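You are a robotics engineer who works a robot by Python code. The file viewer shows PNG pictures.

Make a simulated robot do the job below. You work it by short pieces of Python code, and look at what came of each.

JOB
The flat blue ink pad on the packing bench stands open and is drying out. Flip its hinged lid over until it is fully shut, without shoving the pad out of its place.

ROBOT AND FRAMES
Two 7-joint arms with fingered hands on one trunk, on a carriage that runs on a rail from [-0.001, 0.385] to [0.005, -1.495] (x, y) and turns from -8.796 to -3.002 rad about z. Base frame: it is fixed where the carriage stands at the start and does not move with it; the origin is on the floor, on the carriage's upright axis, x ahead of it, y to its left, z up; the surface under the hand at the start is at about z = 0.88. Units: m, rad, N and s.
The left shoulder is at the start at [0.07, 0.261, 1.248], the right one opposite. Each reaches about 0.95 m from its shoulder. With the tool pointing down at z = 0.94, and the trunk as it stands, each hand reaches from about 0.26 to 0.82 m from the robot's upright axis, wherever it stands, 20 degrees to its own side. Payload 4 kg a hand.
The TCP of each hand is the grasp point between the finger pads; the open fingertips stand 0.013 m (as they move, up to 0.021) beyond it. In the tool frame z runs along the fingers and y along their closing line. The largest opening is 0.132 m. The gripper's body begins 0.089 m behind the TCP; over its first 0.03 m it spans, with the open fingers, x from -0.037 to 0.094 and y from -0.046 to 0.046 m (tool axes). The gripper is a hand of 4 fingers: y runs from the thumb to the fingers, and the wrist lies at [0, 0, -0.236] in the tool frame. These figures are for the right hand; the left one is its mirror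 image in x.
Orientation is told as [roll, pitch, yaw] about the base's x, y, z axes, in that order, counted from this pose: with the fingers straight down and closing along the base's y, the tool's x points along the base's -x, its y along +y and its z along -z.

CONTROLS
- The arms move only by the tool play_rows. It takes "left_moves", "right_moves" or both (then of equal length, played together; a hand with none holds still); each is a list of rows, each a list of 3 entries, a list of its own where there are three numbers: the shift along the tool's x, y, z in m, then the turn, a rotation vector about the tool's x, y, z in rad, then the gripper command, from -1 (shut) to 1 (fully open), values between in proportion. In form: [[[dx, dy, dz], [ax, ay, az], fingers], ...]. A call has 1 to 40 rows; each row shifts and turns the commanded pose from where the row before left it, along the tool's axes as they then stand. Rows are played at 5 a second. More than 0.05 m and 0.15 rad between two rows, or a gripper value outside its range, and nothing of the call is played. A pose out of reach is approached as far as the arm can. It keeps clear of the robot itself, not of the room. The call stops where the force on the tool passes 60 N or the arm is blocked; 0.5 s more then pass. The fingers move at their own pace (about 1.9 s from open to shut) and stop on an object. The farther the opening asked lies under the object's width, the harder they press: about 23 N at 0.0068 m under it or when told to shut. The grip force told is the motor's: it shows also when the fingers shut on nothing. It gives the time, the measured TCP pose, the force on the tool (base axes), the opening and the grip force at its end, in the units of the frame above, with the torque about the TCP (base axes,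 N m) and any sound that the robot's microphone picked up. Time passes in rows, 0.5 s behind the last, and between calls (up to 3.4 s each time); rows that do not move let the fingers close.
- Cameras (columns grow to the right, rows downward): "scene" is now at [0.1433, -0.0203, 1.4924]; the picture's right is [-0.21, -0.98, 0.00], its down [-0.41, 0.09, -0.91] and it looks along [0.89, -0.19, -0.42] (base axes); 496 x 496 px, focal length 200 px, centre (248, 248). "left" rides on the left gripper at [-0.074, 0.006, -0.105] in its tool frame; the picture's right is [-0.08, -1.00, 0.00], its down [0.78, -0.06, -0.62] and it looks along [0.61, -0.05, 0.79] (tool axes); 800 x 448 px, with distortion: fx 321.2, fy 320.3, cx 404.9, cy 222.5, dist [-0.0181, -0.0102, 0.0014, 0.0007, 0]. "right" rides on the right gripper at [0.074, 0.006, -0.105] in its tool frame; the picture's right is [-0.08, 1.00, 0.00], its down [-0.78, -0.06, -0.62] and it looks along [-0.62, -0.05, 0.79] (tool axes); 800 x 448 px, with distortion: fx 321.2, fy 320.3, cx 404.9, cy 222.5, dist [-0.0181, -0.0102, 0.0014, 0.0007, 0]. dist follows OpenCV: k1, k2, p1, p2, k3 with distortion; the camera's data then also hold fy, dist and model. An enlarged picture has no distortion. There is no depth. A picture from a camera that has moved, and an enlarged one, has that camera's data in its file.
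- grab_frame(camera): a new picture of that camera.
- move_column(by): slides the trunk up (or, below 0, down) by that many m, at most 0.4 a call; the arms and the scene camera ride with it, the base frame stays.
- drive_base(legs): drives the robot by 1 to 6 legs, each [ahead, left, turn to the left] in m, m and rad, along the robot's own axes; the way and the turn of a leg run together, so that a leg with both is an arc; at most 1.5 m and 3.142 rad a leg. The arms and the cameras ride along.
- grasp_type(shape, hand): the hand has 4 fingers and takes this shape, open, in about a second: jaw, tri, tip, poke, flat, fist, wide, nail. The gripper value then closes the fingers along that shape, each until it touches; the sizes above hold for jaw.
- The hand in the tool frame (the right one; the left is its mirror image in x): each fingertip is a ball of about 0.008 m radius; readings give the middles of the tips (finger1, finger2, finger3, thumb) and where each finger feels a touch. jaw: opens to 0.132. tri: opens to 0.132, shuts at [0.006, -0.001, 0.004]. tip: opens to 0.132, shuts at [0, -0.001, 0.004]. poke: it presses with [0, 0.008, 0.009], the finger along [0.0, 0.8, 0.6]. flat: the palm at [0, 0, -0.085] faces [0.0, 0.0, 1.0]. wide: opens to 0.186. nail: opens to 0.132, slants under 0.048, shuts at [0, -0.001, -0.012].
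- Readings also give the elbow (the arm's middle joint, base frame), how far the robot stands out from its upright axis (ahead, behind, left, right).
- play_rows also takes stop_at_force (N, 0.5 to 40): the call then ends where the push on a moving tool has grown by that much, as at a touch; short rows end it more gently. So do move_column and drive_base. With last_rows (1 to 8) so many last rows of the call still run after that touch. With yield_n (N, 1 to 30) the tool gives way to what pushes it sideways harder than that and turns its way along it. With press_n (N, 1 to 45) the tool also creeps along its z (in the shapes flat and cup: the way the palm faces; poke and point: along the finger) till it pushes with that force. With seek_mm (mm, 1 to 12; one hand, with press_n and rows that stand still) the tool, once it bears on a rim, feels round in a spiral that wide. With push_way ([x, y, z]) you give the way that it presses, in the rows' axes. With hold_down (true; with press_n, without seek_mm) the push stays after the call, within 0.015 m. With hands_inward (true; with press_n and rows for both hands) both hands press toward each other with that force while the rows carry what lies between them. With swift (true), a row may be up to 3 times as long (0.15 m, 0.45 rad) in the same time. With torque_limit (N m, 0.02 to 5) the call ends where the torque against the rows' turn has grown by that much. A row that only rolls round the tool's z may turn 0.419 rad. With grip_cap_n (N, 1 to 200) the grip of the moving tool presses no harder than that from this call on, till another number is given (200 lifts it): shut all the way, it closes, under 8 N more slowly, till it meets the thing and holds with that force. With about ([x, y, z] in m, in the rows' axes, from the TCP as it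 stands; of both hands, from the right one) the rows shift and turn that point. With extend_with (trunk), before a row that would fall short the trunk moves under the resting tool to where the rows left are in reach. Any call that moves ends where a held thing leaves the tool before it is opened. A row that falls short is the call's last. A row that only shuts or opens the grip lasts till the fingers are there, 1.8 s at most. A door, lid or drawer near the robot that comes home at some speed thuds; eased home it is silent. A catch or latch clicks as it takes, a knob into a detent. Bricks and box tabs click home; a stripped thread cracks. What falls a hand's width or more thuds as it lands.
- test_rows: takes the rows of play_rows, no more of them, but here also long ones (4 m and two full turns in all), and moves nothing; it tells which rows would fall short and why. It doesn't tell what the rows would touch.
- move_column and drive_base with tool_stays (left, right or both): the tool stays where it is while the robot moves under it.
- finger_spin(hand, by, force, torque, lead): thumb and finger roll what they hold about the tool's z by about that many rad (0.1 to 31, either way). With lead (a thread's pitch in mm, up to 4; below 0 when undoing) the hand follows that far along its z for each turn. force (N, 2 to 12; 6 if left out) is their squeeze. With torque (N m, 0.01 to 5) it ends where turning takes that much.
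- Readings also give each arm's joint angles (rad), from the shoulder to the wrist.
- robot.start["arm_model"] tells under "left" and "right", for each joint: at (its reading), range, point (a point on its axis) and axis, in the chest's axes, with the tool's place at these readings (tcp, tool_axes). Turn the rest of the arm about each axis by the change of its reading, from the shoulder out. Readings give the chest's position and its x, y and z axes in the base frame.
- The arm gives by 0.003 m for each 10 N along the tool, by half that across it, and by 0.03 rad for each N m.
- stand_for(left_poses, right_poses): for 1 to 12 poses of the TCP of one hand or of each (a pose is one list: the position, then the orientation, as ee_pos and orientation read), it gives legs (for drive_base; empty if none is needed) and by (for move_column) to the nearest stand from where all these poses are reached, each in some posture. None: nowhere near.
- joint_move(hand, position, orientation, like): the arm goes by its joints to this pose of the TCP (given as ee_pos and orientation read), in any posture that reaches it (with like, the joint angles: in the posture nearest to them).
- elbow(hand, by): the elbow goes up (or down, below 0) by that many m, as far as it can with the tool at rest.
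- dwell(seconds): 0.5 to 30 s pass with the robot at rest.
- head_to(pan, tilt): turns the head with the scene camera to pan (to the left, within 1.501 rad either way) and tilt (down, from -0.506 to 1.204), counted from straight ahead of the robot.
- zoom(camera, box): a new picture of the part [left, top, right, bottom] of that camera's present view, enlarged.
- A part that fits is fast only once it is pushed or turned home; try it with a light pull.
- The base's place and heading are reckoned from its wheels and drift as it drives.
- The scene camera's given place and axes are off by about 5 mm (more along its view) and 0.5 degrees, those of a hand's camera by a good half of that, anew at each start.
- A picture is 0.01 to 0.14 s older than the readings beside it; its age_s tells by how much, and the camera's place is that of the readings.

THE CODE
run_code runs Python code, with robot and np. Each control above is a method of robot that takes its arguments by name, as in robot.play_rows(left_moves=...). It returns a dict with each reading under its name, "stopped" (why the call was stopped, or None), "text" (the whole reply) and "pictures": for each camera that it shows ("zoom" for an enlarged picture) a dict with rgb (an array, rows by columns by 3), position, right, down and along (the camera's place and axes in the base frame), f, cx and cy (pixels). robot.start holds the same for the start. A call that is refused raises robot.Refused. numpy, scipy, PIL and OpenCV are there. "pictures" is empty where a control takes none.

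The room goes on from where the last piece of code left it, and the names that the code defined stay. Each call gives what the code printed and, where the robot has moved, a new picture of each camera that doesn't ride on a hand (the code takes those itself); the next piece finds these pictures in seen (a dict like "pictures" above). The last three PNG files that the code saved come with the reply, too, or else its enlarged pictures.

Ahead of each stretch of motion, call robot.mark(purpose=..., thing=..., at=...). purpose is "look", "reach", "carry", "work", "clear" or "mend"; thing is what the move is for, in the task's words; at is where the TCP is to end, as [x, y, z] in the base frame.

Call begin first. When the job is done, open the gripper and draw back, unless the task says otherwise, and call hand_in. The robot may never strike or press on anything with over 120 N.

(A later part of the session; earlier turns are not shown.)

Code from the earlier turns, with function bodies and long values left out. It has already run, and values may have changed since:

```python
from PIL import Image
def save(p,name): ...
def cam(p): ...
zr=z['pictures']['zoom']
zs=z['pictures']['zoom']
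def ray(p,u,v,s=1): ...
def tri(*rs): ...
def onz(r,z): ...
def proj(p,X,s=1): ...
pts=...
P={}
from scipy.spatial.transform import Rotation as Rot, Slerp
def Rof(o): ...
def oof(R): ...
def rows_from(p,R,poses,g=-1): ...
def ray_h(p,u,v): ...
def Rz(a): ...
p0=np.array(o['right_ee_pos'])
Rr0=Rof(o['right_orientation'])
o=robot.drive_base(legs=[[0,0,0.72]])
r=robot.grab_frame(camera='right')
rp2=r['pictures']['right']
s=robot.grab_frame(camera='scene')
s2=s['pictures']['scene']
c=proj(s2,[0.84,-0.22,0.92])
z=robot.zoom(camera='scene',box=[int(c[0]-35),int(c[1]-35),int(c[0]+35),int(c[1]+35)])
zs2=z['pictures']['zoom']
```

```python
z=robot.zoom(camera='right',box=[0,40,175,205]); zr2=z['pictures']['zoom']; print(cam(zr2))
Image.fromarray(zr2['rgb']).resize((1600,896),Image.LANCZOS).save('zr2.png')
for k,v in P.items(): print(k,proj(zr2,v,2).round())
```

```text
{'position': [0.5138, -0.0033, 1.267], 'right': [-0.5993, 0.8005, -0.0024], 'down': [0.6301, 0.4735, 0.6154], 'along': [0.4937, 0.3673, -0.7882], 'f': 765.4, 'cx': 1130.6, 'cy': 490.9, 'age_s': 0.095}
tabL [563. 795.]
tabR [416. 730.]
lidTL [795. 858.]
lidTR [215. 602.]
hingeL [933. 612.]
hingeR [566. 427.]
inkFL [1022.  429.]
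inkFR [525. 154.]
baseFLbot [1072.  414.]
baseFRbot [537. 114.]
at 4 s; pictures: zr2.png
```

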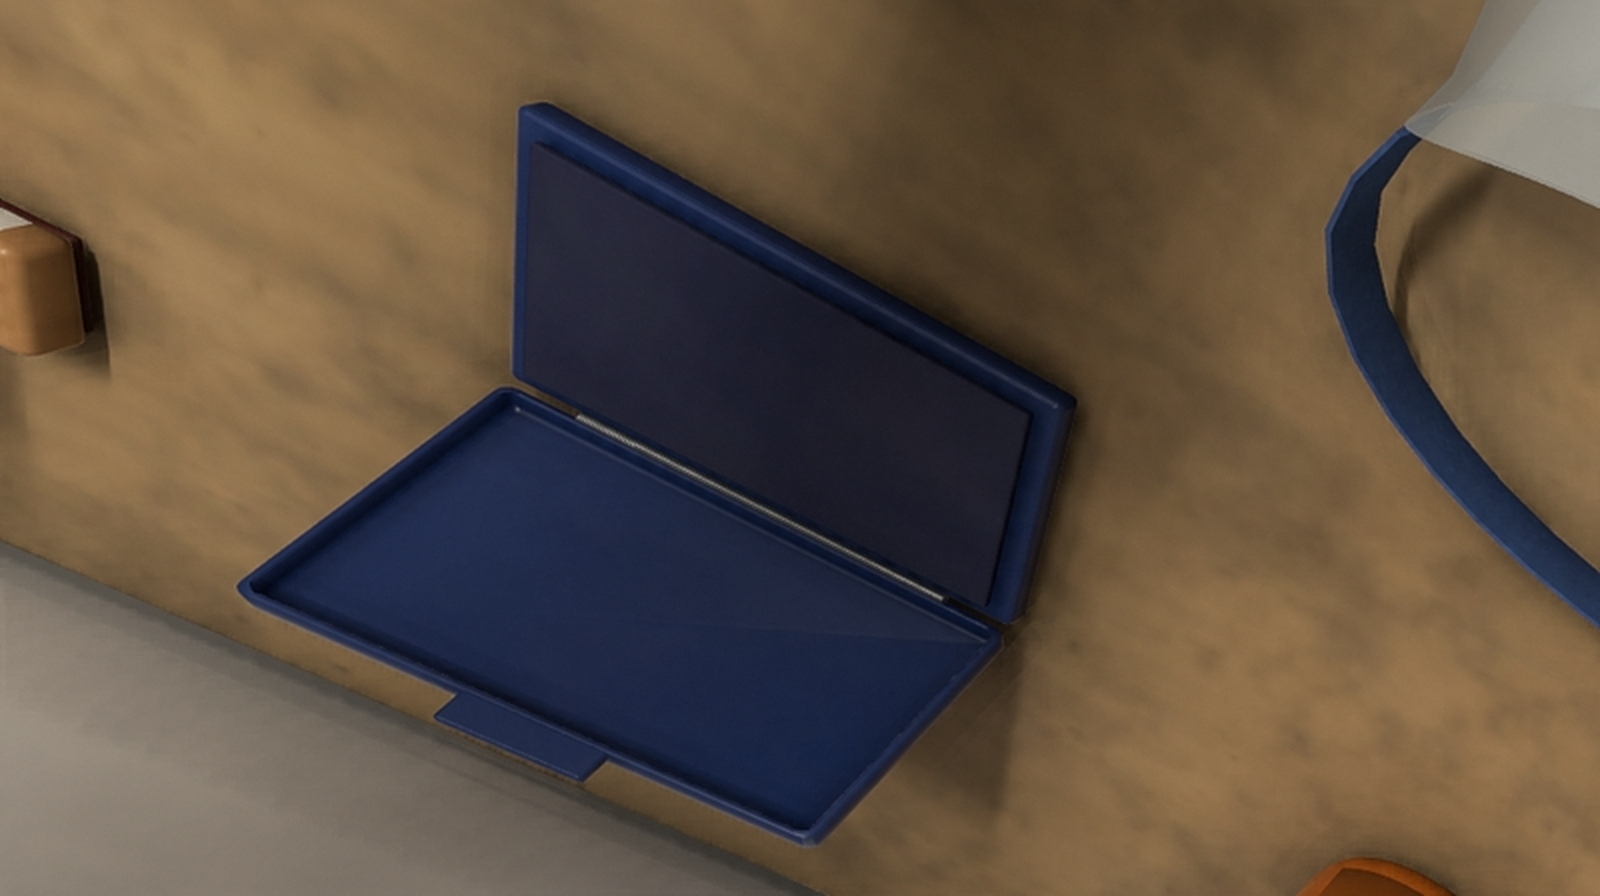

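```python
pts2={
'tabL':((429,222),(583,780)),
'tabR':((571,263),(434,717)),
'lidTL':((220,191),(813,844)),
'lidTR':((779,359),(238,587)),
'hingeL':((226,484),(943,599)),
'hingeR':((629,621),(577,416)),
'inkFL':((219,670),(1031,414)),
'inkFR':((765,864),(535,143)),
'baseFLbot':((187,700),(1078,400)),
'baseFRbot':((787,918),(545,101)),
}
P2={}
for k in pts:
    r1=ray(zs,*pts[k][0],2);r2=ray(zr,*pts[k][1],2);r3=ray(zs2,*pts2[k][0],2);r4=ray(zr2,*pts2[k][1],2)
    x,e=tri(r2,r4); x4,e4=tri(r1,r2,r3,r4); x5,e5=tri(r3,r4); P2[k]=x4
    print(k,'hand',np.round(x,4),np.round(e[0],4),'all',np.round(x4,4),np.round(e4,4),'new',np.round(x5,4),np.round(e5[0],4))
```

```text
tabL hand [ 0.8907 -0.2056  0.9619] 0.0007 all [ 0.8922 -0.2055  0.9625] [0.0062 0.0006 0.0037 0.0021] new [ 0.886  -0.2027  0.9637] 0.0011
tabR hand [ 0.8908 -0.2331  0.9619] 0.0005 all [ 0.8921 -0.2331  0.9624] [0.0056 0.0005 0.0035 0.0017] new [ 0.8879 -0.231   0.9625] 0.0011
lidTL hand [ 0.8878 -0.1646  0.9543] 0.0006 all [ 0.8895 -0.1645  0.955 ] [0.0062 0.0009 0.0034 0.0023] new [ 0.8825 -0.1617  0.9571] 0.001
lidTR hand [ 0.8874 -0.2736  0.9543] 0.0009 all [ 0.8886 -0.2737  0.9548] [0.0057 0.0002 0.0035 0.0021] new [ 0.8842 -0.2714  0.9548] 0.0008
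hingeL hand [ 0.8545 -0.1795  0.8915] 0.0002 all [ 0.8562 -0.1789  0.8919] [0.0061 0.0013 0.0037 0.002 ] new [ 0.8539 -0.178   0.8908] 0.0016
hingeR hand [ 0.8562 -0.2596  0.8902] 0.0002 all [ 0.8575 -0.2592  0.8903] [0.0056 0.0007 0.004  0.0014] new [ 0.8563 -0.2589  0.8881] 0.0017
inkFL hand [ 0.7881 -0.1705  0.8921] 0.0002 all [ 0.7899 -0.1695  0.8923] [0.0061 0.0014 0.004  0.0022] new [ 0.7877 -0.1686  0.8911] 0.002
inkFR hand [ 0.7899 -0.2697  0.8908] 0.0 all [ 0.7912 -0.2691  0.891 ] [0.0056 0.0012 0.0039 0.0015] new [ 0.7889 -0.2678  0.8903] 0.0019
baseFLbot hand [ 0.7834 -0.1656  0.8835] 0.0 all [ 0.7851 -0.1646  0.884 ] [0.006  0.0017 0.0036 0.002 ] new [ 0.7834 -0.164   0.8826] 0.0018
baseFRbot hand [ 0.7849 -0.2743  0.8824] 0.0001 all [ 0.786  -0.2737  0.8828] [0.0053 0.0011 0.0036 0.0015] new [ 0.7843 -0.2731  0.8815] 0.0016
at 4 s; pictures: none, as the robot has not moved
```

```python
TH=np.radians(12); Q=Rof([-TH,0,np.pi/2])
def state(o): return np.array(o['right_ee_pos']),Rof(o['right_orientation'])
def bez(ctrl,n=200):
    c=np.array(ctrl,float); ts=np.linspace(0,1,n); out=[]
    for t in ts:
        b=c.copy()
        while len(b)>1: b=b[:-1]*(1-t)+b[1:]*t
        out.append(b[0])
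    return np.array(out)
def resample(path,n,ramp=0.25):
    s=np.r_[0,np.cumsum(np.linalg.norm(np.diff(path,axis=0),axis=1))]
    u=(np.arange(n)+0.5)/n; v=np.minimum(1,np.minimum(u,1-u)/ramp+0.1); f=np.cumsum(v)/v.sum()
    return np.array([[np.interp(fi*s[-1],s,path[:,k]) for k in range(3)] for fi in f]),f
p,R=state(o)
goal=np.array([0.89,-0.219,1.015])
path=bez([p,[0.68,-0.12,1.13],[0.80,-0.219,1.07],goal])
qs,f=resample(path,14)
sl=Slerp([0,1],Rot.from_matrix([R,Q]))
poses=[(q,sl(min(1,fi)).as_matrix()) for q,fi in zip(qs,f)]
rows=rows_from(p,R,poses,g=1)
print(max(np.linalg.norm(r[0]) for r in rows),max(np.linalg.norm(r[1]) for r in rows))
t=robot.test_rows(right_moves=rows); print(t['text'])
if 'every row is in reach' in t['text']:
    robot.mark(purpose='reach',thing='lid of the ink pad',at=goal.tolist())
    o=robot.play_rows(right_moves=rows); print(o['text'])
    r=robot.grab_frame(camera='right'); rp3=r['pictures']['right']; 
    Image.fromarray(rp3['rgb']).resize((1600,896),Image.LANCZOS).save('r3.png')
```

```text
0.040363861874929435 0.07844662465207519
every row is in reach
right fingertips at the last pose, as now bent (base frame): [[0.874, -0.242, 1.045], [0.874, -0.219, 1.045], [0.874, -0.196, 1.045], [0.892, -0.219, 1.011]]
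time_s: 7.0
left_ee_pos: [0.4115, 0.4775, 1.1061]
left_orientation: [0.0, 0.001, 0.719]
left_ft_force: [-0.8, 0.5, -0.2]
left_ft_torque: [0.02, -0.01, -0.02]
left_opening: 0.1319
left_gripper_force: 0.1
left_shape: jaw
left_fingertips: [[-0.0221, 0.0736, 0.006], [0.0, 0.0739, 0.005], [0.0226, 0.0734, 0.0048], [0.0009, -0.0756, 0.0038]]
left_joint angles: [1.698, 0.333, -1.513, 1.161, -1.499, 1.71, -0.735]
left_elbow: [0.0891, 0.5488, 1.2934]
right_ee_pos: [0.8917, -0.2195, 1.0146]
right_orientation: [-0.21, -0.002, 1.573]
right_ft_force: [0.5, -1.3, -0.6]
right_ft_torque: [-0.04, -0.01, -0.01]
right_opening: 0.0
right_gripper_force: 0.1
right_shape: poke
right_fingertips: [[0.0228, 0.0112, -0.0331], [-0.0003, 0.011, -0.0332], [-0.0226, 0.0108, -0.033], [0.0001, 0.0004, 0.0043]]
right_joint angles: [-0.653, 1.916, 0.286, 1.414, 1.777, -1.075, -2.423]
right_elbow: [0.5335, -0.3431, 1.334]
right joints allow a turn about the tool's z of: [5.934, -0.524]
trunk travel left (down, up): [-0.725, 0.215]
robot x, y, heading: [0.0014, 0.0029, 0.721]
stands out: [0.724, 1.21, 0.529, 1.367]
chest position: [0.0002, 0.0003, 1.2458]
chest axes: [[0.7526, 0.6585, 0.0], [-0.6585, 0.7526, 0.0], [0.0, 0.0, 1.0]]
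head pan, tilt: [-0.215, 0.429]
at 7 s; pictures: scene, r3.png
```

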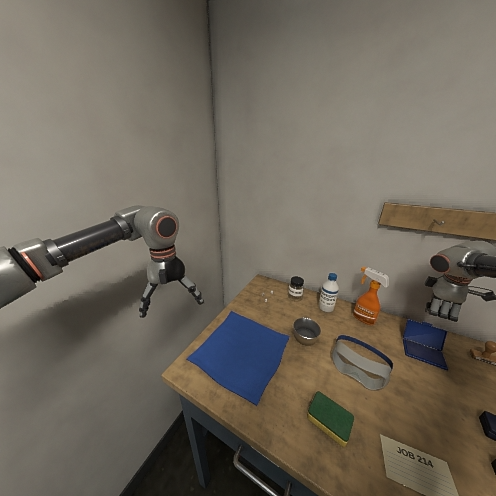

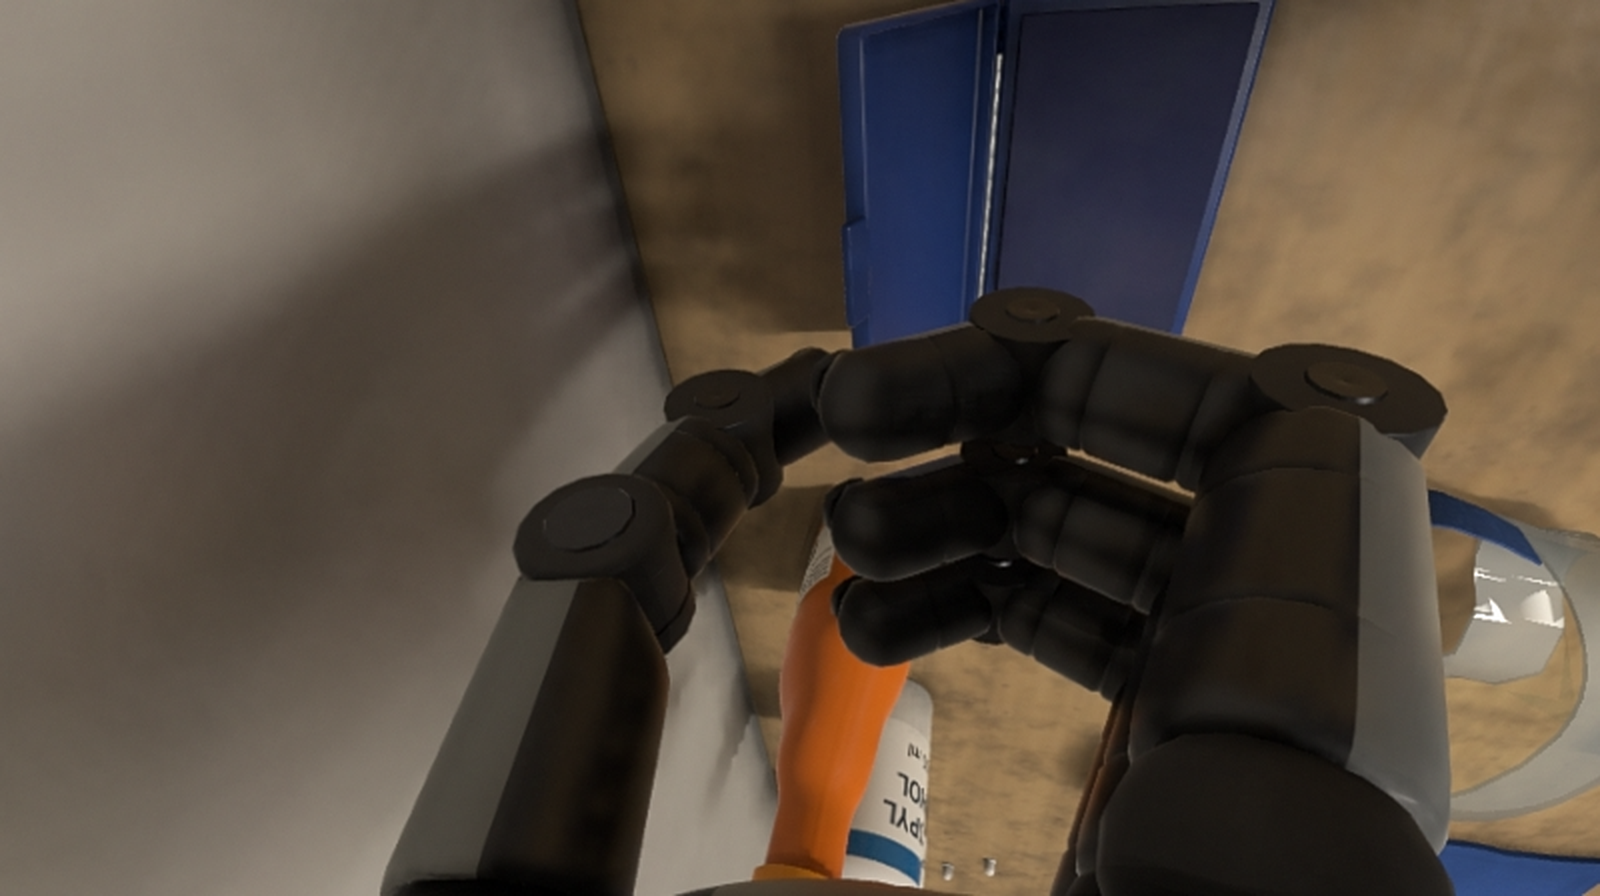

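```python
z=robot.zoom(camera='right',box=[370,0,670,190]); zr3=z['pictures']['zoom']; print(cam(zr3))
Image.fromarray(zr3['rgb']).resize((1600,896),Image.LANCZOS).save('zr3.png')
PH={}
for k in pts:
    PH[k]=tri(ray(zr,*pts[k][1],2),ray(zr2,*pts2[k][1],2))[0]
    print(k,proj(zr3,PH[k],2).round())
z=robot.zoom(camera='scene',box=[390,280,480,370]); zs3=z['pictures']['zoom']
Image.fromarray(zs3['rgb']).resize((992,992),Image.LANCZOS).save('zs3.png')
```

```text
{'position': [0.8619, -0.2938, 1.1157], 'right': [-0.9756, 0.0765, -0.2059], 'down': [-0.0688, 0.7839, 0.6171], 'along': [0.2085, 0.6162, -0.7595], 'f': 717.9, 'cx': 131.3, 'cy': 520.9, 'age_s': 0.123}
tabL [346. 817.]
tabR [335. 600.]
lidTL [ 386. 1041.]
lidTR [364. 167.]
hingeL [636. 752.]
hingeR [673. 201.]
inkFL [1057.  816.]
inkFR [1259.   75.]
baseFLbot [1069.  817.]
baseFRbot [1296.   18.]
at 7 s; pictures: zr3.png, zs3.png
```

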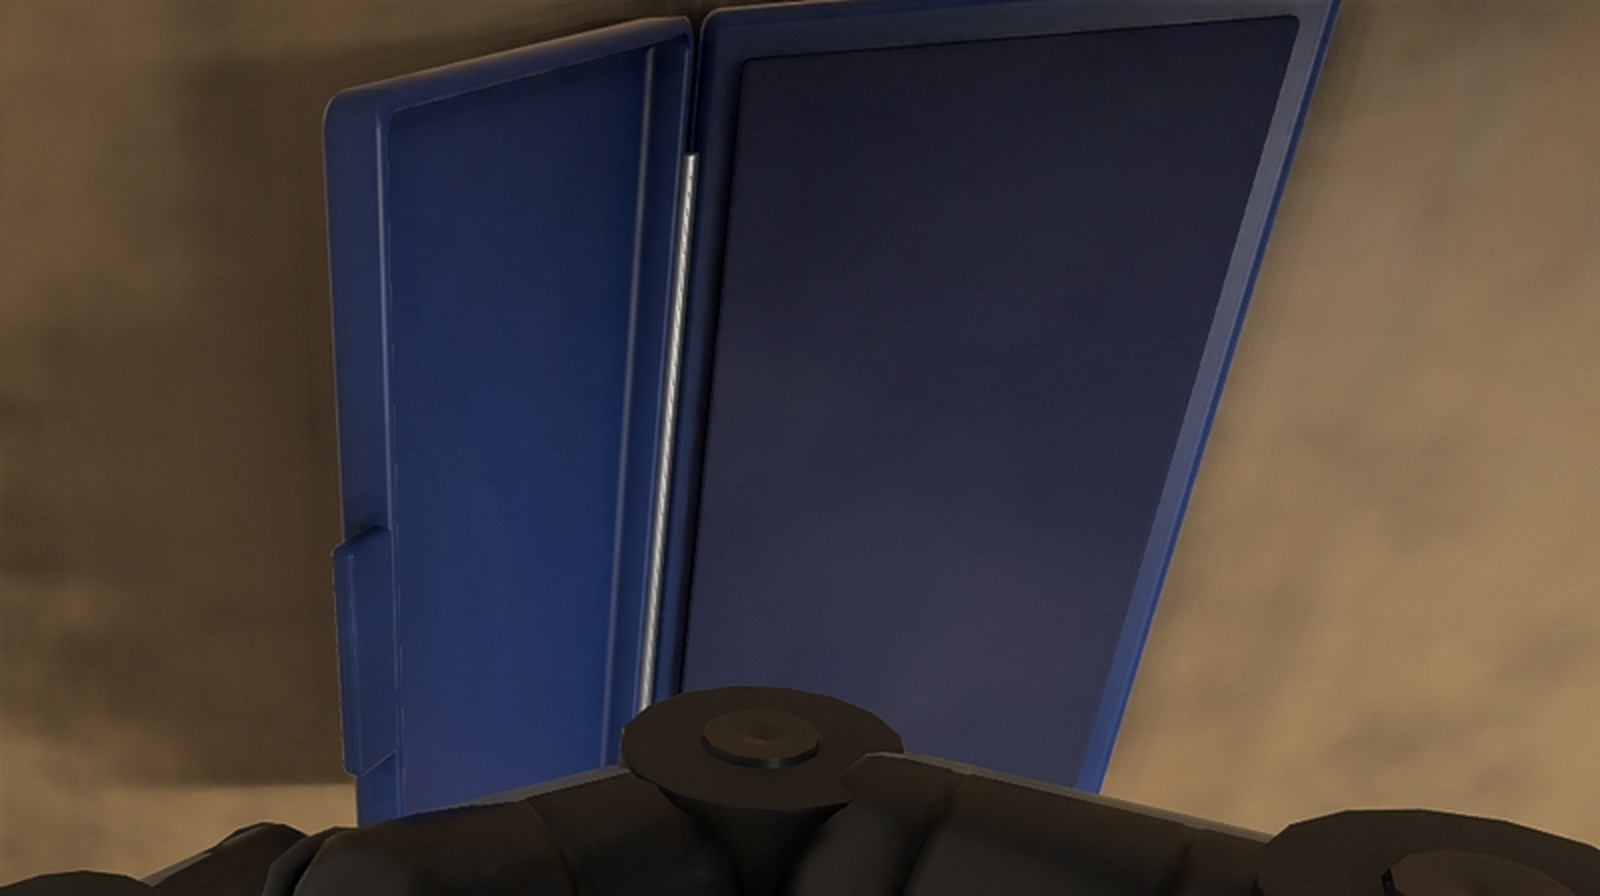

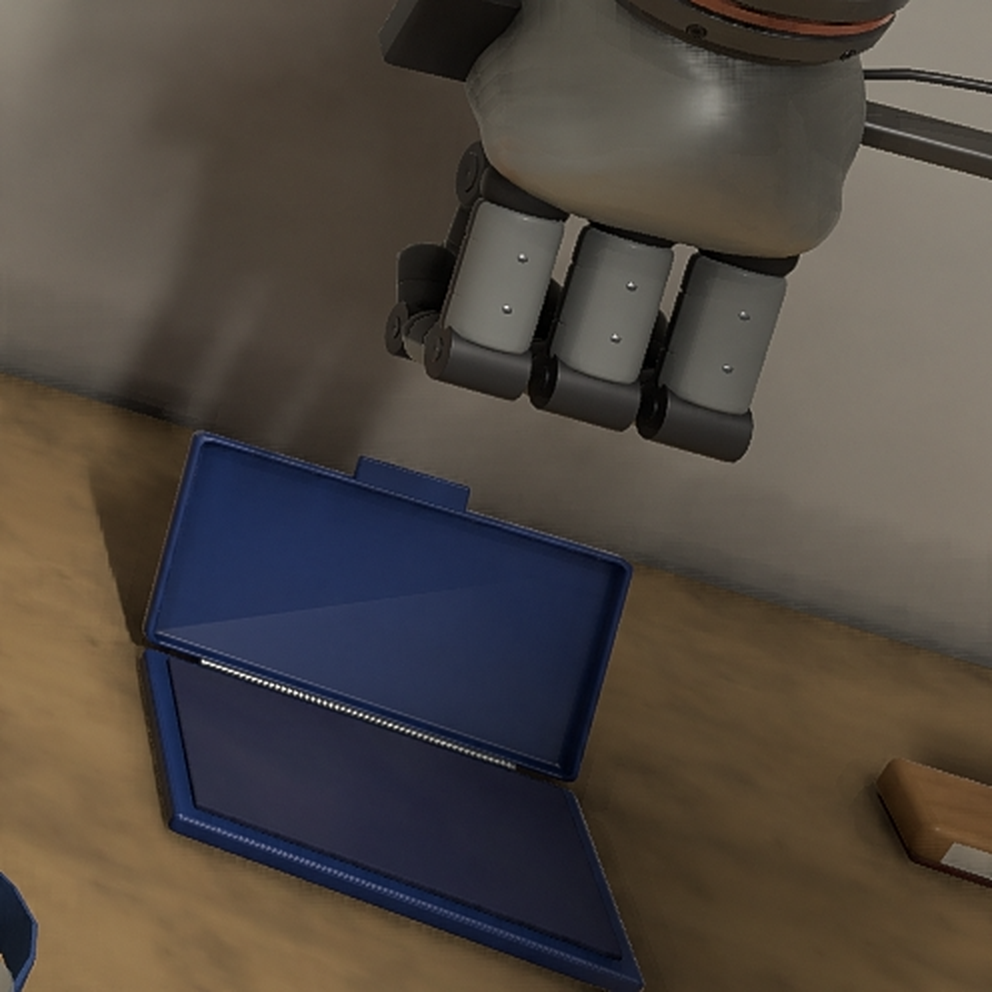

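```python
from scipy.optimize import least_squares
pts3={'tabL':(350,775),'tabR':(338,547),'lidTR':(372,95),'hingeR':(692,155),'inkFR':(1299,17)}
for k in pts3:
    print(k,*[np.round(a,4) for a in tri(ray(zr2,*pts2[k][1],2),ray(zr3,*pts3[k],2))],*[np.round(a,4) for a in tri(ray(zr,*pts[k][1],2),ray(zr3,*pts3[k],2))])
keys=[k for k in pts if k not in('lidTR','lidTL')]
views=[(zs,'s',0,{k:pts[k][0] for k in keys}),(zr,'h',0,{k:pts[k][1] for k in keys}),(zs2,'s',1,{k:pts2[k][0] for k in keys}),(zr2,'h',1,{k:pts2[k][1] for k in keys}),(zr3,'h',1,{k:pts3[k] for k in keys if k in pts3})]
def unpack(x):
    X={k:x[3*i:3*i+3] for i,k in enumerate(keys)}; n=3*len(keys)
    return X,{'s':x[n:n+6],'h':x[n+6:n+12]},x[n+12:n+15],x[n+15:].reshape(-1,6)
def res(x):
    X,E,B,V=unpack(x); r=[]
    for i,(p_,c,post,ob) in enumerate(views):
        C=np.array([p_['right'],p_['down'],p_['along']]).T; t=np.array(p_['position'])
        e=E[c]+V[i]
        t=t+C@e[:3]; C=C@Rot.from_rotvec(e[3:]).as_matrix()
        if not post: t=Rz(B[2])@t+np.array([B[0],B[1],0]); C=Rz(B[2])@C
        for k,(u,v) in ob.items():
            w=C.T@(X[k]-t)
            r+= [((p_['cx']+p_['f']*w[0]/w[2])*2+0.5-u)/2.5,((p_['cy']+p_['f']*w[1]/w[2])*2+0.5-v)/2.5]
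    r+=list(E['s'][:3]/0.004)+list(E['s'][3:]/0.007)+list(E['h'][:3]/0.002)+list(E['h'][3:]/0.004)+list(B/np.array([0.003,0.003,0.003]))
    r+=list((V/np.array([.0007]*3+[.0015]*3)).ravel())
    return np.array(r)
x0=np.r_[np.concatenate([PH[k] for k in keys]),np.zeros(15+6*len(views))]
S=least_squares(res,x0); X,E,B,V=unpack(S.x); print(S.cost,{k:v.round(4) for k,v in E.items()},B.round(4))
for k in keys: print(k,X[k].round(4))
cov=np.linalg.inv(S.jac.T@S.jac); print(np.sqrt(np.diag(cov))[:12].round(4))
H=(X['hingeL']+X['hingeR'])/2; T=(X['tabL']+X['tabR'])/2
print(H,T,np.linalg.norm(T-H),np.degrees(np.arctan2(T[0]-H[0],T[2]-H[2])))
a=ray(zr3,325,125,2); print('lid back edge',onz(a,0.951), 'front rim',onz(ray(zr3,383,125,2),0.954))
```

```text
tabL [ 0.892  -0.208   0.9582] [0.0017 0.0017] [ 0.8905 -0.2082  0.9615] [0.0027 0.0027]
tabR [ 0.8924 -0.2362  0.9582] [0.002 0.002] [ 0.8904 -0.236   0.9618] [0.0029 0.0029]
lidTR [ 0.8886 -0.2774  0.9503] [0.0023 0.0023] [ 0.886  -0.2769  0.9562] [0.0028 0.0028]
hingeR [ 0.8559 -0.2626  0.8883] [0.0026 0.0026] [ 0.8542 -0.2625  0.8919] [0.0025 0.0025]
inkFR [ 0.7891 -0.2728  0.89  ] [0.0029 0.0029] [ 0.7878 -0.2727  0.8926] [0.0026 0.0026]
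7.157819067722602 {'s': array([ 0.0027,  0.0027, -0.0016, -0.0037,  0.0007, -0.0094]), 'h': array([-0.0005,  0.0007,  0.0002,  0.0018, -0.0065,  0.0029])} [ 0.0004 -0.0002  0.0005]
tabL [ 0.8919 -0.2105  0.9614]
tabR [ 0.8919 -0.2382  0.9614]
hingeL [ 0.8557 -0.1842  0.8908]
hingeR [ 0.8559 -0.2642  0.8906]
inkFL [ 0.7894 -0.1748  0.8912]
inkFR [ 0.7894 -0.274   0.8916]
baseFLbot [ 0.7846 -0.1699  0.8829]
baseFRbot [ 0.7846 -0.2788  0.883 ]
[0.0014 0.0015 0.0023 0.0015 0.0015 0.0023 0.0017 0.0015 0.0025 0.0015
 0.0016 0.0024]
[ 0.85582463 -0.22423328  0.89068177] [ 0.8919334  -0.22432809  0.96141166] 0.07941390651918045 27.04505641610916
lid back edge [ 0.89170492 -0.27698727  0.951     ] front rim [ 0.88551191 -0.27698401  0.954     ]
at 7 s; pictures: none, as the robot has not moved
```

```python
BALL=np.array([0,0.0004,0.0043])
def ball_at(a_deg,r,n):
    a=np.radians(a_deg)
    return H+r*np.array([np.sin(a),0,np.cos(a)])+n*np.array([np.cos(a),0,-np.sin(a)])
def tcp_of(b): return np.array(b)-Q@BALL
cmd_p,cmd_R=goal.copy(),Q.copy()
p,R=state(o); print(p-cmd_p)
b1=ball_at(25.5,0.069,0.0215); print(b1)
g1=tcp_of(b1)
path=bez([p,[0.908,-0.223,0.995],[0.915,-0.224,0.965],g1])
qs,f=resample(path,7)
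for q in qs:
    b=q+Q@BALL; print(b.round(4),'to tab',round(np.hypot(*(b-T)[[0,2]]),4),'to back edge',round(np.hypot(b[0]-0.8925,b[2]-0.952),4))
rows=rows_from(p,R,[(q,Q) for q in qs],g=1)
t=robot.test_rows(right_moves=rows); print(t['text'])
if 'every row is in reach' in t['text']:
    robot.mark(purpose='reach',thing='lid of the ink pad',at=g1.tolist())
    o=robot.play_rows(right_moves=rows); print(o['text']); print('aim',g1)
    r=robot.grab_frame(camera='right'); rp4=r['pictures']['right']; 
    Image.fromarray(rp4['rgb']).resize((1600,896),Image.LANCZOS).save('r4.png')
    z=robot.zoom(camera='scene',box=[390,295,470,375]); zs4=z['pictures']['zoom']
    Image.fromarray(zs4['rgb']).resize((992,992),Image.LANCZOS).save('zs4.png')
```

```text
[ 0.0017 -0.0005 -0.0004]
[ 0.90493548 -0.22423328  0.94370417]
[ 0.8952 -0.2201  1.0065] to tab 0.0452 to back edge 0.0546
[ 0.9015 -0.2215  0.9962] to tab 0.0361 to back edge 0.0451
[ 0.9063 -0.2225  0.9846] to tab 0.0273 to back edge 0.0355
[ 0.9093 -0.2233  0.9724] to tab 0.0205 to back edge 0.0264
[ 0.9098 -0.2238  0.9598] to tab 0.0179 to back edge 0.019
[ 0.9071 -0.2242  0.948 ] to tab 0.0203 to back edge 0.0152
[ 0.9049 -0.2242  0.9437] to tab 0.022 to back edge 0.0149
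every row is in reach
right fingertips at the last pose, as now bent (base frame): [[0.887, -0.247, 0.978], [0.887, -0.224, 0.978], [0.887, -0.201, 0.978], [0.905, -0.224, 0.944]]
time_s: 8.8
left_ee_pos: [0.4114, 0.4775, 1.1061]
left_orientation: [0.0, 0.001, 0.719]
left_ft_force: [-1.0, 0.0, -0.6]
left_ft_torque: [0.02, 0.02, -0.01]
left_opening: 0.1319
left_gripper_force: 0.0
left_shape: jaw
left_fingertips: [[-0.0221, 0.0736, 0.006], [0.0, 0.0739, 0.005], [0.0226, 0.0734, 0.0048], [0.0009, -0.0756, 0.0038]]
left_joint angles: [1.698, 0.333, -1.511, 1.161, -1.499, 1.71, -0.735]
left_elbow: [0.0891, 0.5488, 1.2934]
right_ee_pos: [0.9045, -0.2242, 0.9479]
right_orientation: [-0.208, -0.002, 1.573]
right_ft_force: [0.2, 0.0, 0.1]
right_ft_torque: [-0.01, -0.02, 0.01]
right_opening: 0.0
right_gripper_force: 0.1
right_shape: poke
right_fingertips: [[0.0228, 0.0112, -0.0331], [-0.0003, 0.011, -0.0332], [-0.0226, 0.0108, -0.033], [0.0001, 0.0004, 0.0043]]
right_joint angles: [-0.922, 1.955, 0.365, 1.307, 1.847, -0.916, -2.473]
right_elbow: [0.5511, -0.316, 1.3135]
right joints allow a turn about the tool's z of: [5.934, -0.524]
trunk travel left (down, up): [-0.725, 0.215]
robot x, y, heading: [0.0013, 0.0029, 0.721]
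stands out: [0.723, 1.21, 0.529, 1.367]
chest position: [0.0002, 0.0002, 1.2458]
chest axes: [[0.7526, 0.6585, 0.0001], [-0.6585, 0.7526, 0.0], [-0.0001, -0.0001, 1.0]]
head pan, tilt: [-0.215, 0.429]
aim [ 0.90443272 -0.22423328  0.94799337]
at 9 s; pictures: scene, r4.png, zs4.png
```

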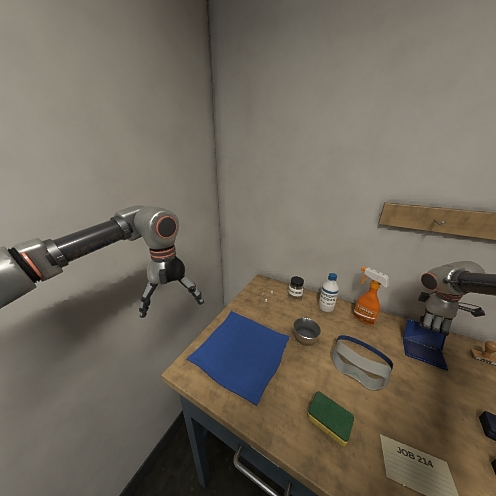

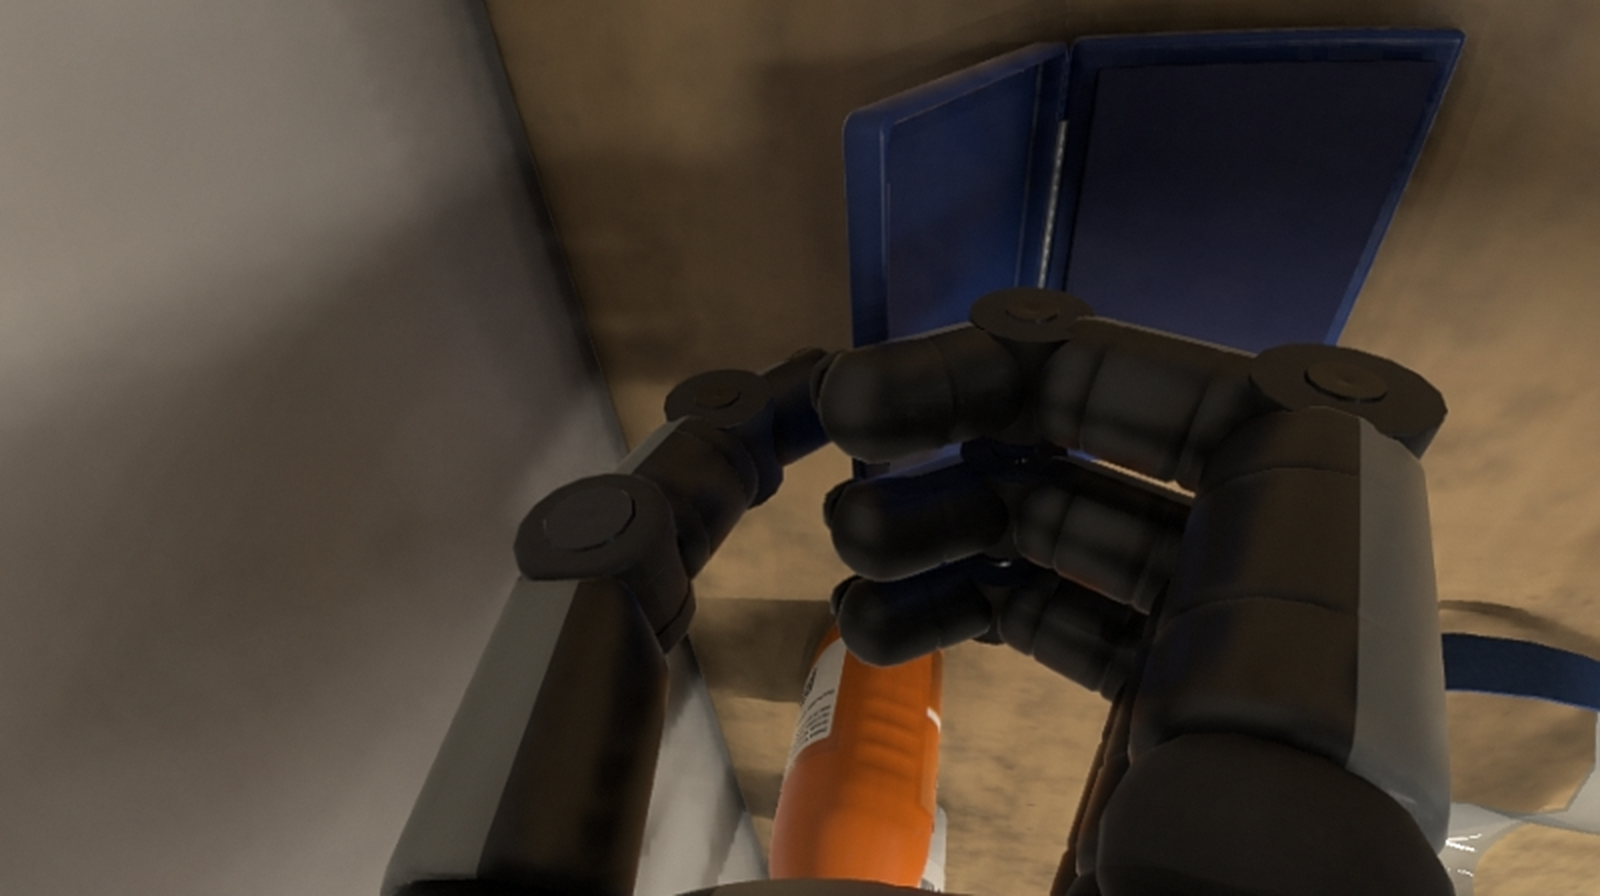

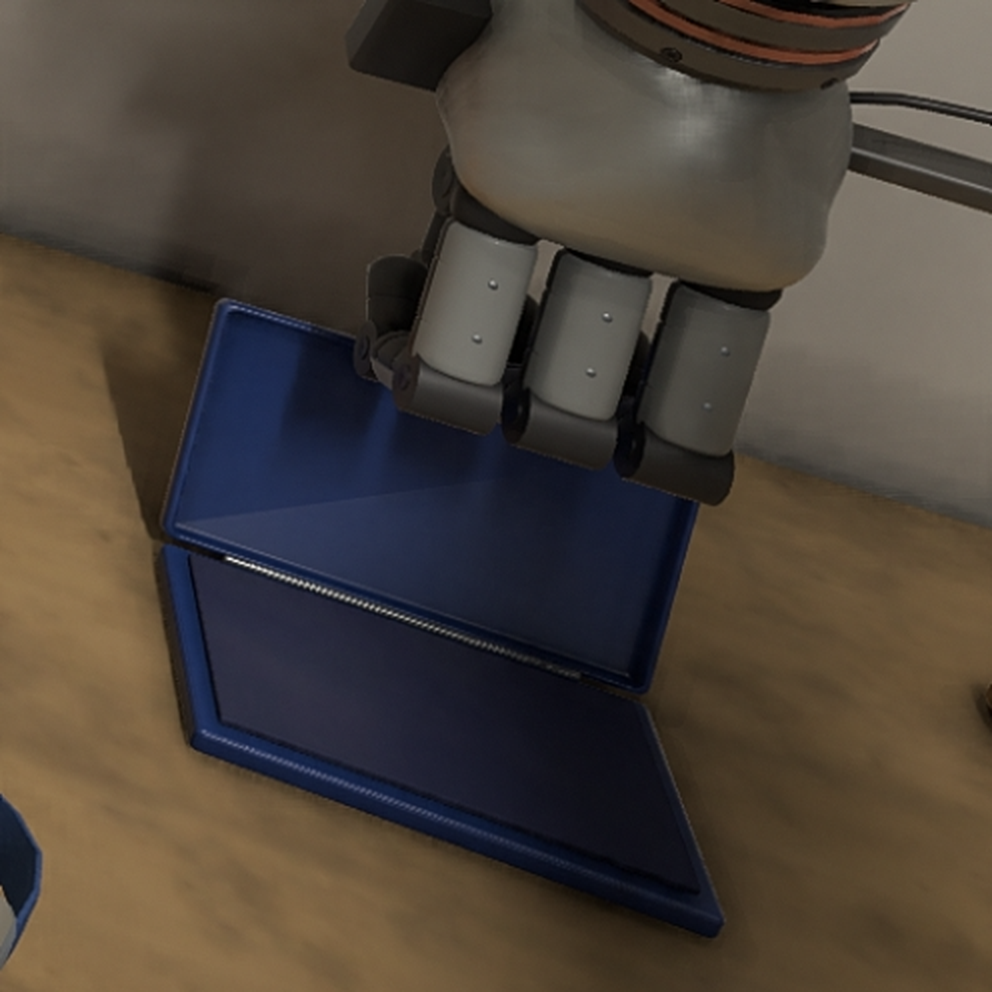

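```python
p,R=state(o)
angs=[25,22,18,13.5,9,5,2]
rs=[0.069,0.0685,0.068,0.068,0.0675,0.067,0.067]
ns=[0.019,0.017,0.016,0.016,0.016,0.016,0.016]
qs=[tcp_of(ball_at(a,r_,n_)) for a,r_,n_ in zip(angs,rs,ns)]
rows=rows_from(p,R,[(q,Q) for q in qs],g=1)
robot.mark(purpose='work',thing='lid of the ink pad',at=qs[-1].tolist())
o=robot.play_rows(right_moves=rows)
def brief(o):
    for k in o:
        if k.startswith('right') and k not in('right_elbow','right_shape') or k in('stopped','time_s') or 'sound' in k or 'touch' in k: print(k,o[k])
    for l in o['text'].split('\n'):
        if not (l.startswith('left') or l.startswith('right_') or l.split(':')[0] in ('trunk travel left (down, up)','robot x, y, heading','stands out','chest position','chest axes','head pan, tilt','time_s')): print('>>',l)
brief(o); print('aim',qs[-1])
def look(tag):
    r=robot.grab_frame(camera='right'); rp=r['pictures']['right']; 
    Image.fromarray(rp['rgb']).resize((1600,896),Image.LANCZOS).save(f'r{tag}.png')
    z=robot.zoom(camera='scene',box=[390,295,470,375]); zs_=z['pictures']['zoom']
    Image.fromarray(zs_['rgb']).resize((992,992),Image.LANCZOS).save(f'zs{tag}.png')
    return rp,zs_
rp5,zs5=look(5)
```

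```text
stopped None
time_s 10.6
right_ee_pos [0.8736, -0.2241, 0.9607]
right_orientation [-0.21, -0.002, 1.573]
right_ft_force [0.5, 0.1, -0.4]
right_ft_torque [0.02, 0.01, -0.01]
right_opening 0.0
right_gripper_force 0.0
right_fingertips [[0.0228, 0.0112, -0.0331], [-0.0003, 0.011, -0.0332], [-0.0226, 0.0108, -0.033], [0.0001, 0.0004, 0.0043]]
right_joint angles [-0.679, 1.876, 0.211, 1.494, 1.712, -0.962, -2.353]
right joints allow a turn about the tool's z of [5.934, -0.524]
>> right joints allow a turn about the tool's z of: [5.934, -0.524]
aim [ 0.87365039 -0.22423328  0.96137177]
at 11 s; pictures: scene, r5.png, zs5.png
```

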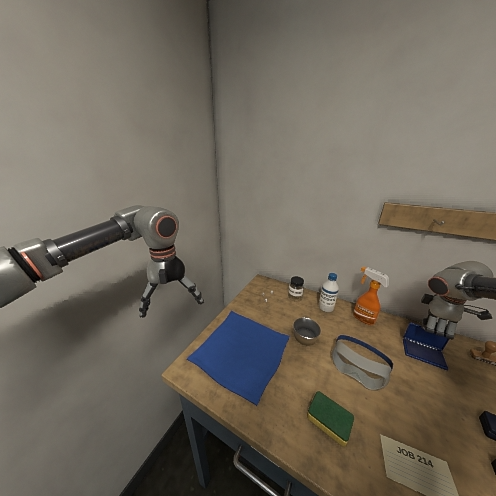

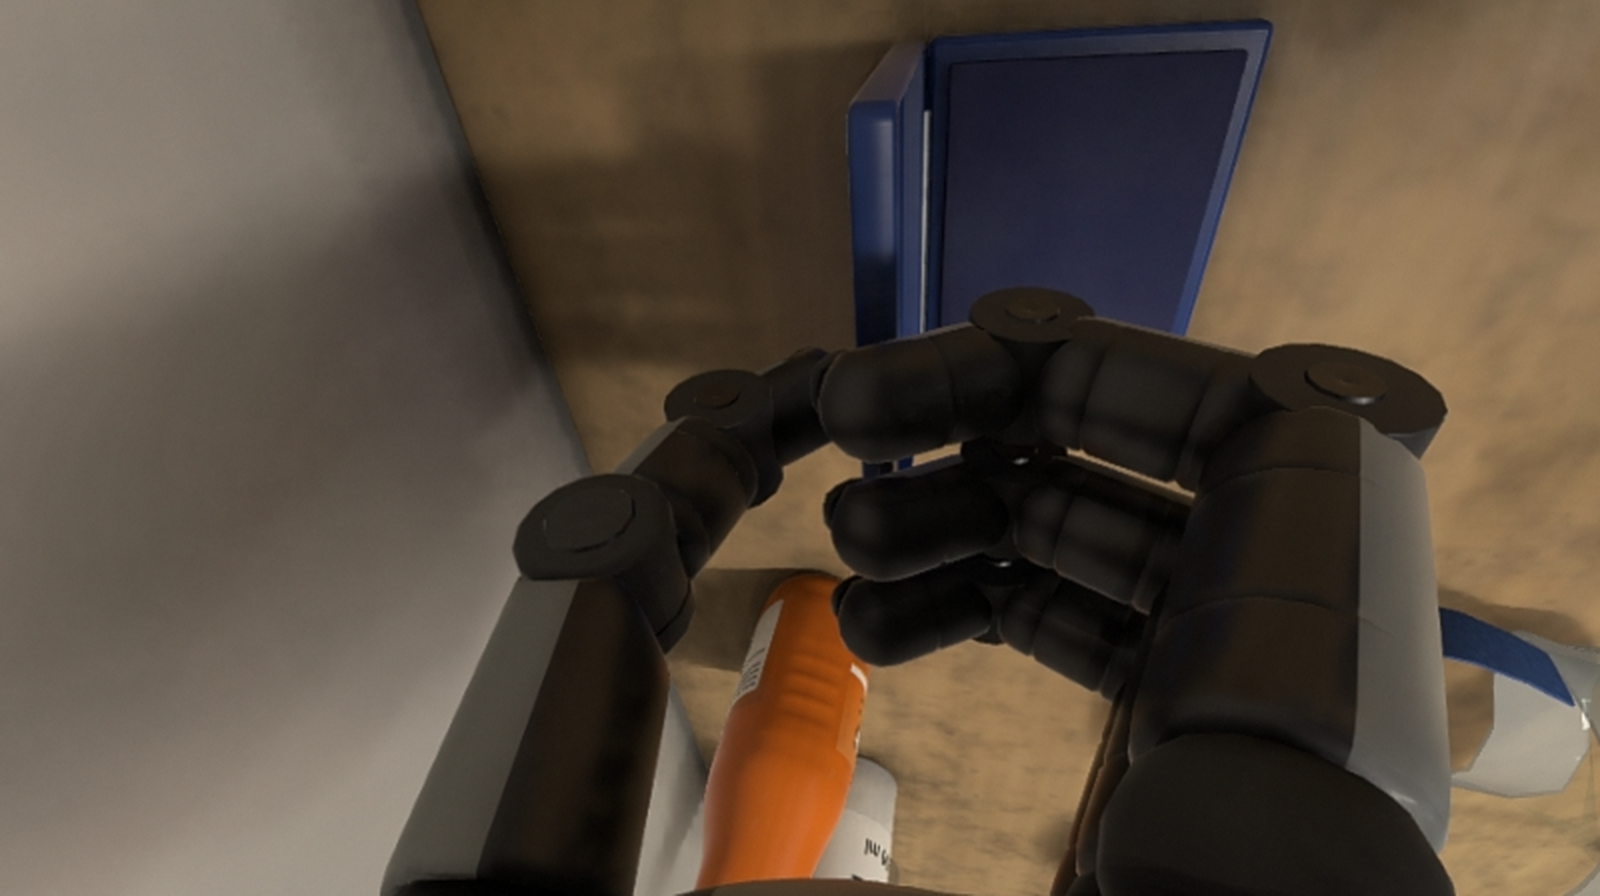

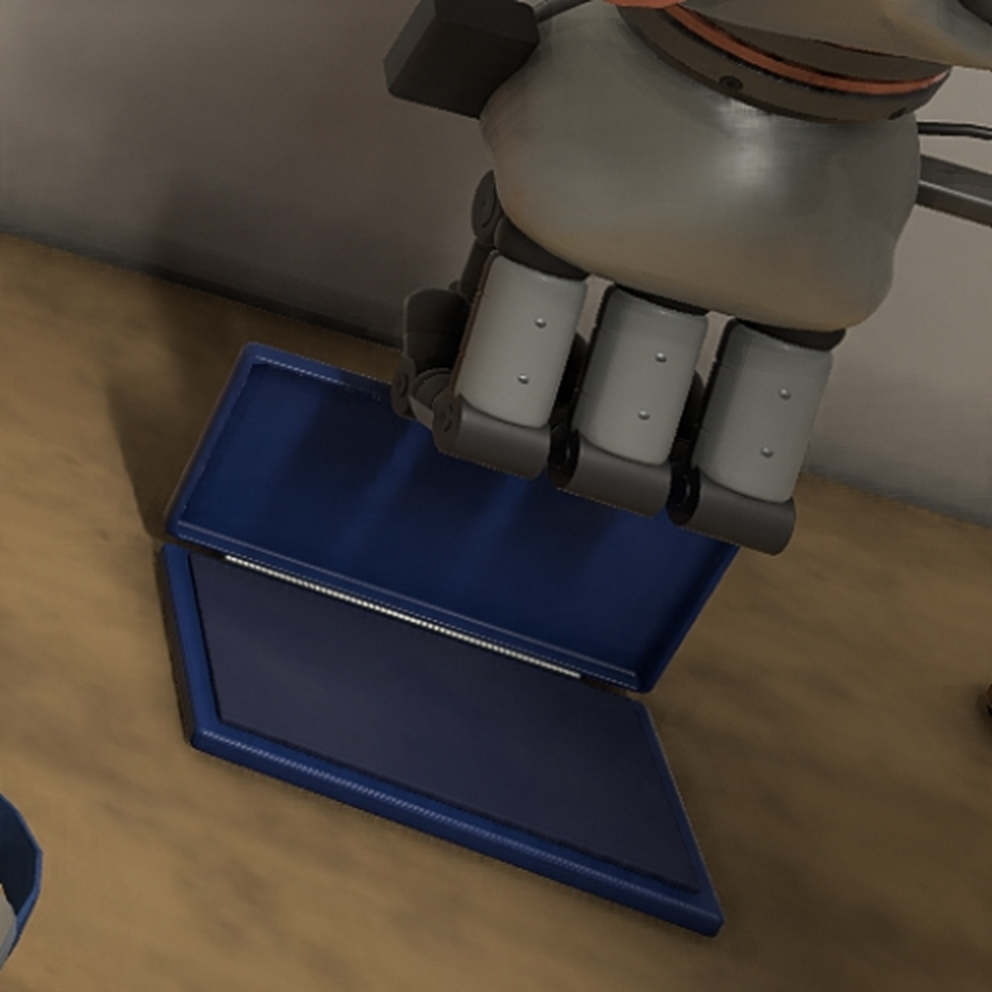

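```python
p,R=state(o)
angs=[-1,-6,-12,-19,-26,-33,-40,-47,-54,-61,-67,-72,-75]
rs=np.linspace(0.0665,0.062,len(angs))
qs=[tcp_of(ball_at(a,r_,0.016)) for a,r_ in zip(angs,rs)]
rows=rows_from(p,R,[(q,Q) for q in qs],g=1)
t=robot.test_rows(right_moves=rows); print(t['text'])
if 'every row is in reach' in t['text']:
    robot.mark(purpose='work',thing='lid of the ink pad',at=qs[-1].tolist())
    o=robot.play_rows(right_moves=rows)
    brief(o); print('aim',qs[-1])
    rp6,zs6=look(6)
```

```text
every row is in reach
right fingertips at the last pose, as now bent (base frame): [[0.782, -0.246, 0.958], [0.782, -0.223, 0.957], [0.782, -0.2, 0.957], [0.8, -0.223, 0.924]]
stopped None
time_s 13.5
right_ee_pos [0.7992, -0.2233, 0.9281]
right_orientation [-0.212, 0.006, 1.56]
right_ft_force [-0.1, -0.5, 0.5]
right_ft_torque [-0.04, 0.0, 0.02]
right_opening 0.0
right_gripper_force 0.1
right_fingertips [[0.0228, 0.0112, -0.0331], [-0.0003, 0.011, -0.0332], [-0.0226, 0.0108, -0.033], [0.0001, 0.0004, 0.0043]]
right_joint angles [-0.082, 1.74, -0.361, 1.819, 1.429, -0.99, -2.103]
right joints allow a turn about the tool's z of [5.061, -0.873]
>> right joints allow a turn about the tool's z of: [5.061, -0.873]
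>> heard: thud
aim [ 0.79957557 -0.22423328  0.92647257]
at 14 s; pictures: scene, r6.png, zs6.png
```

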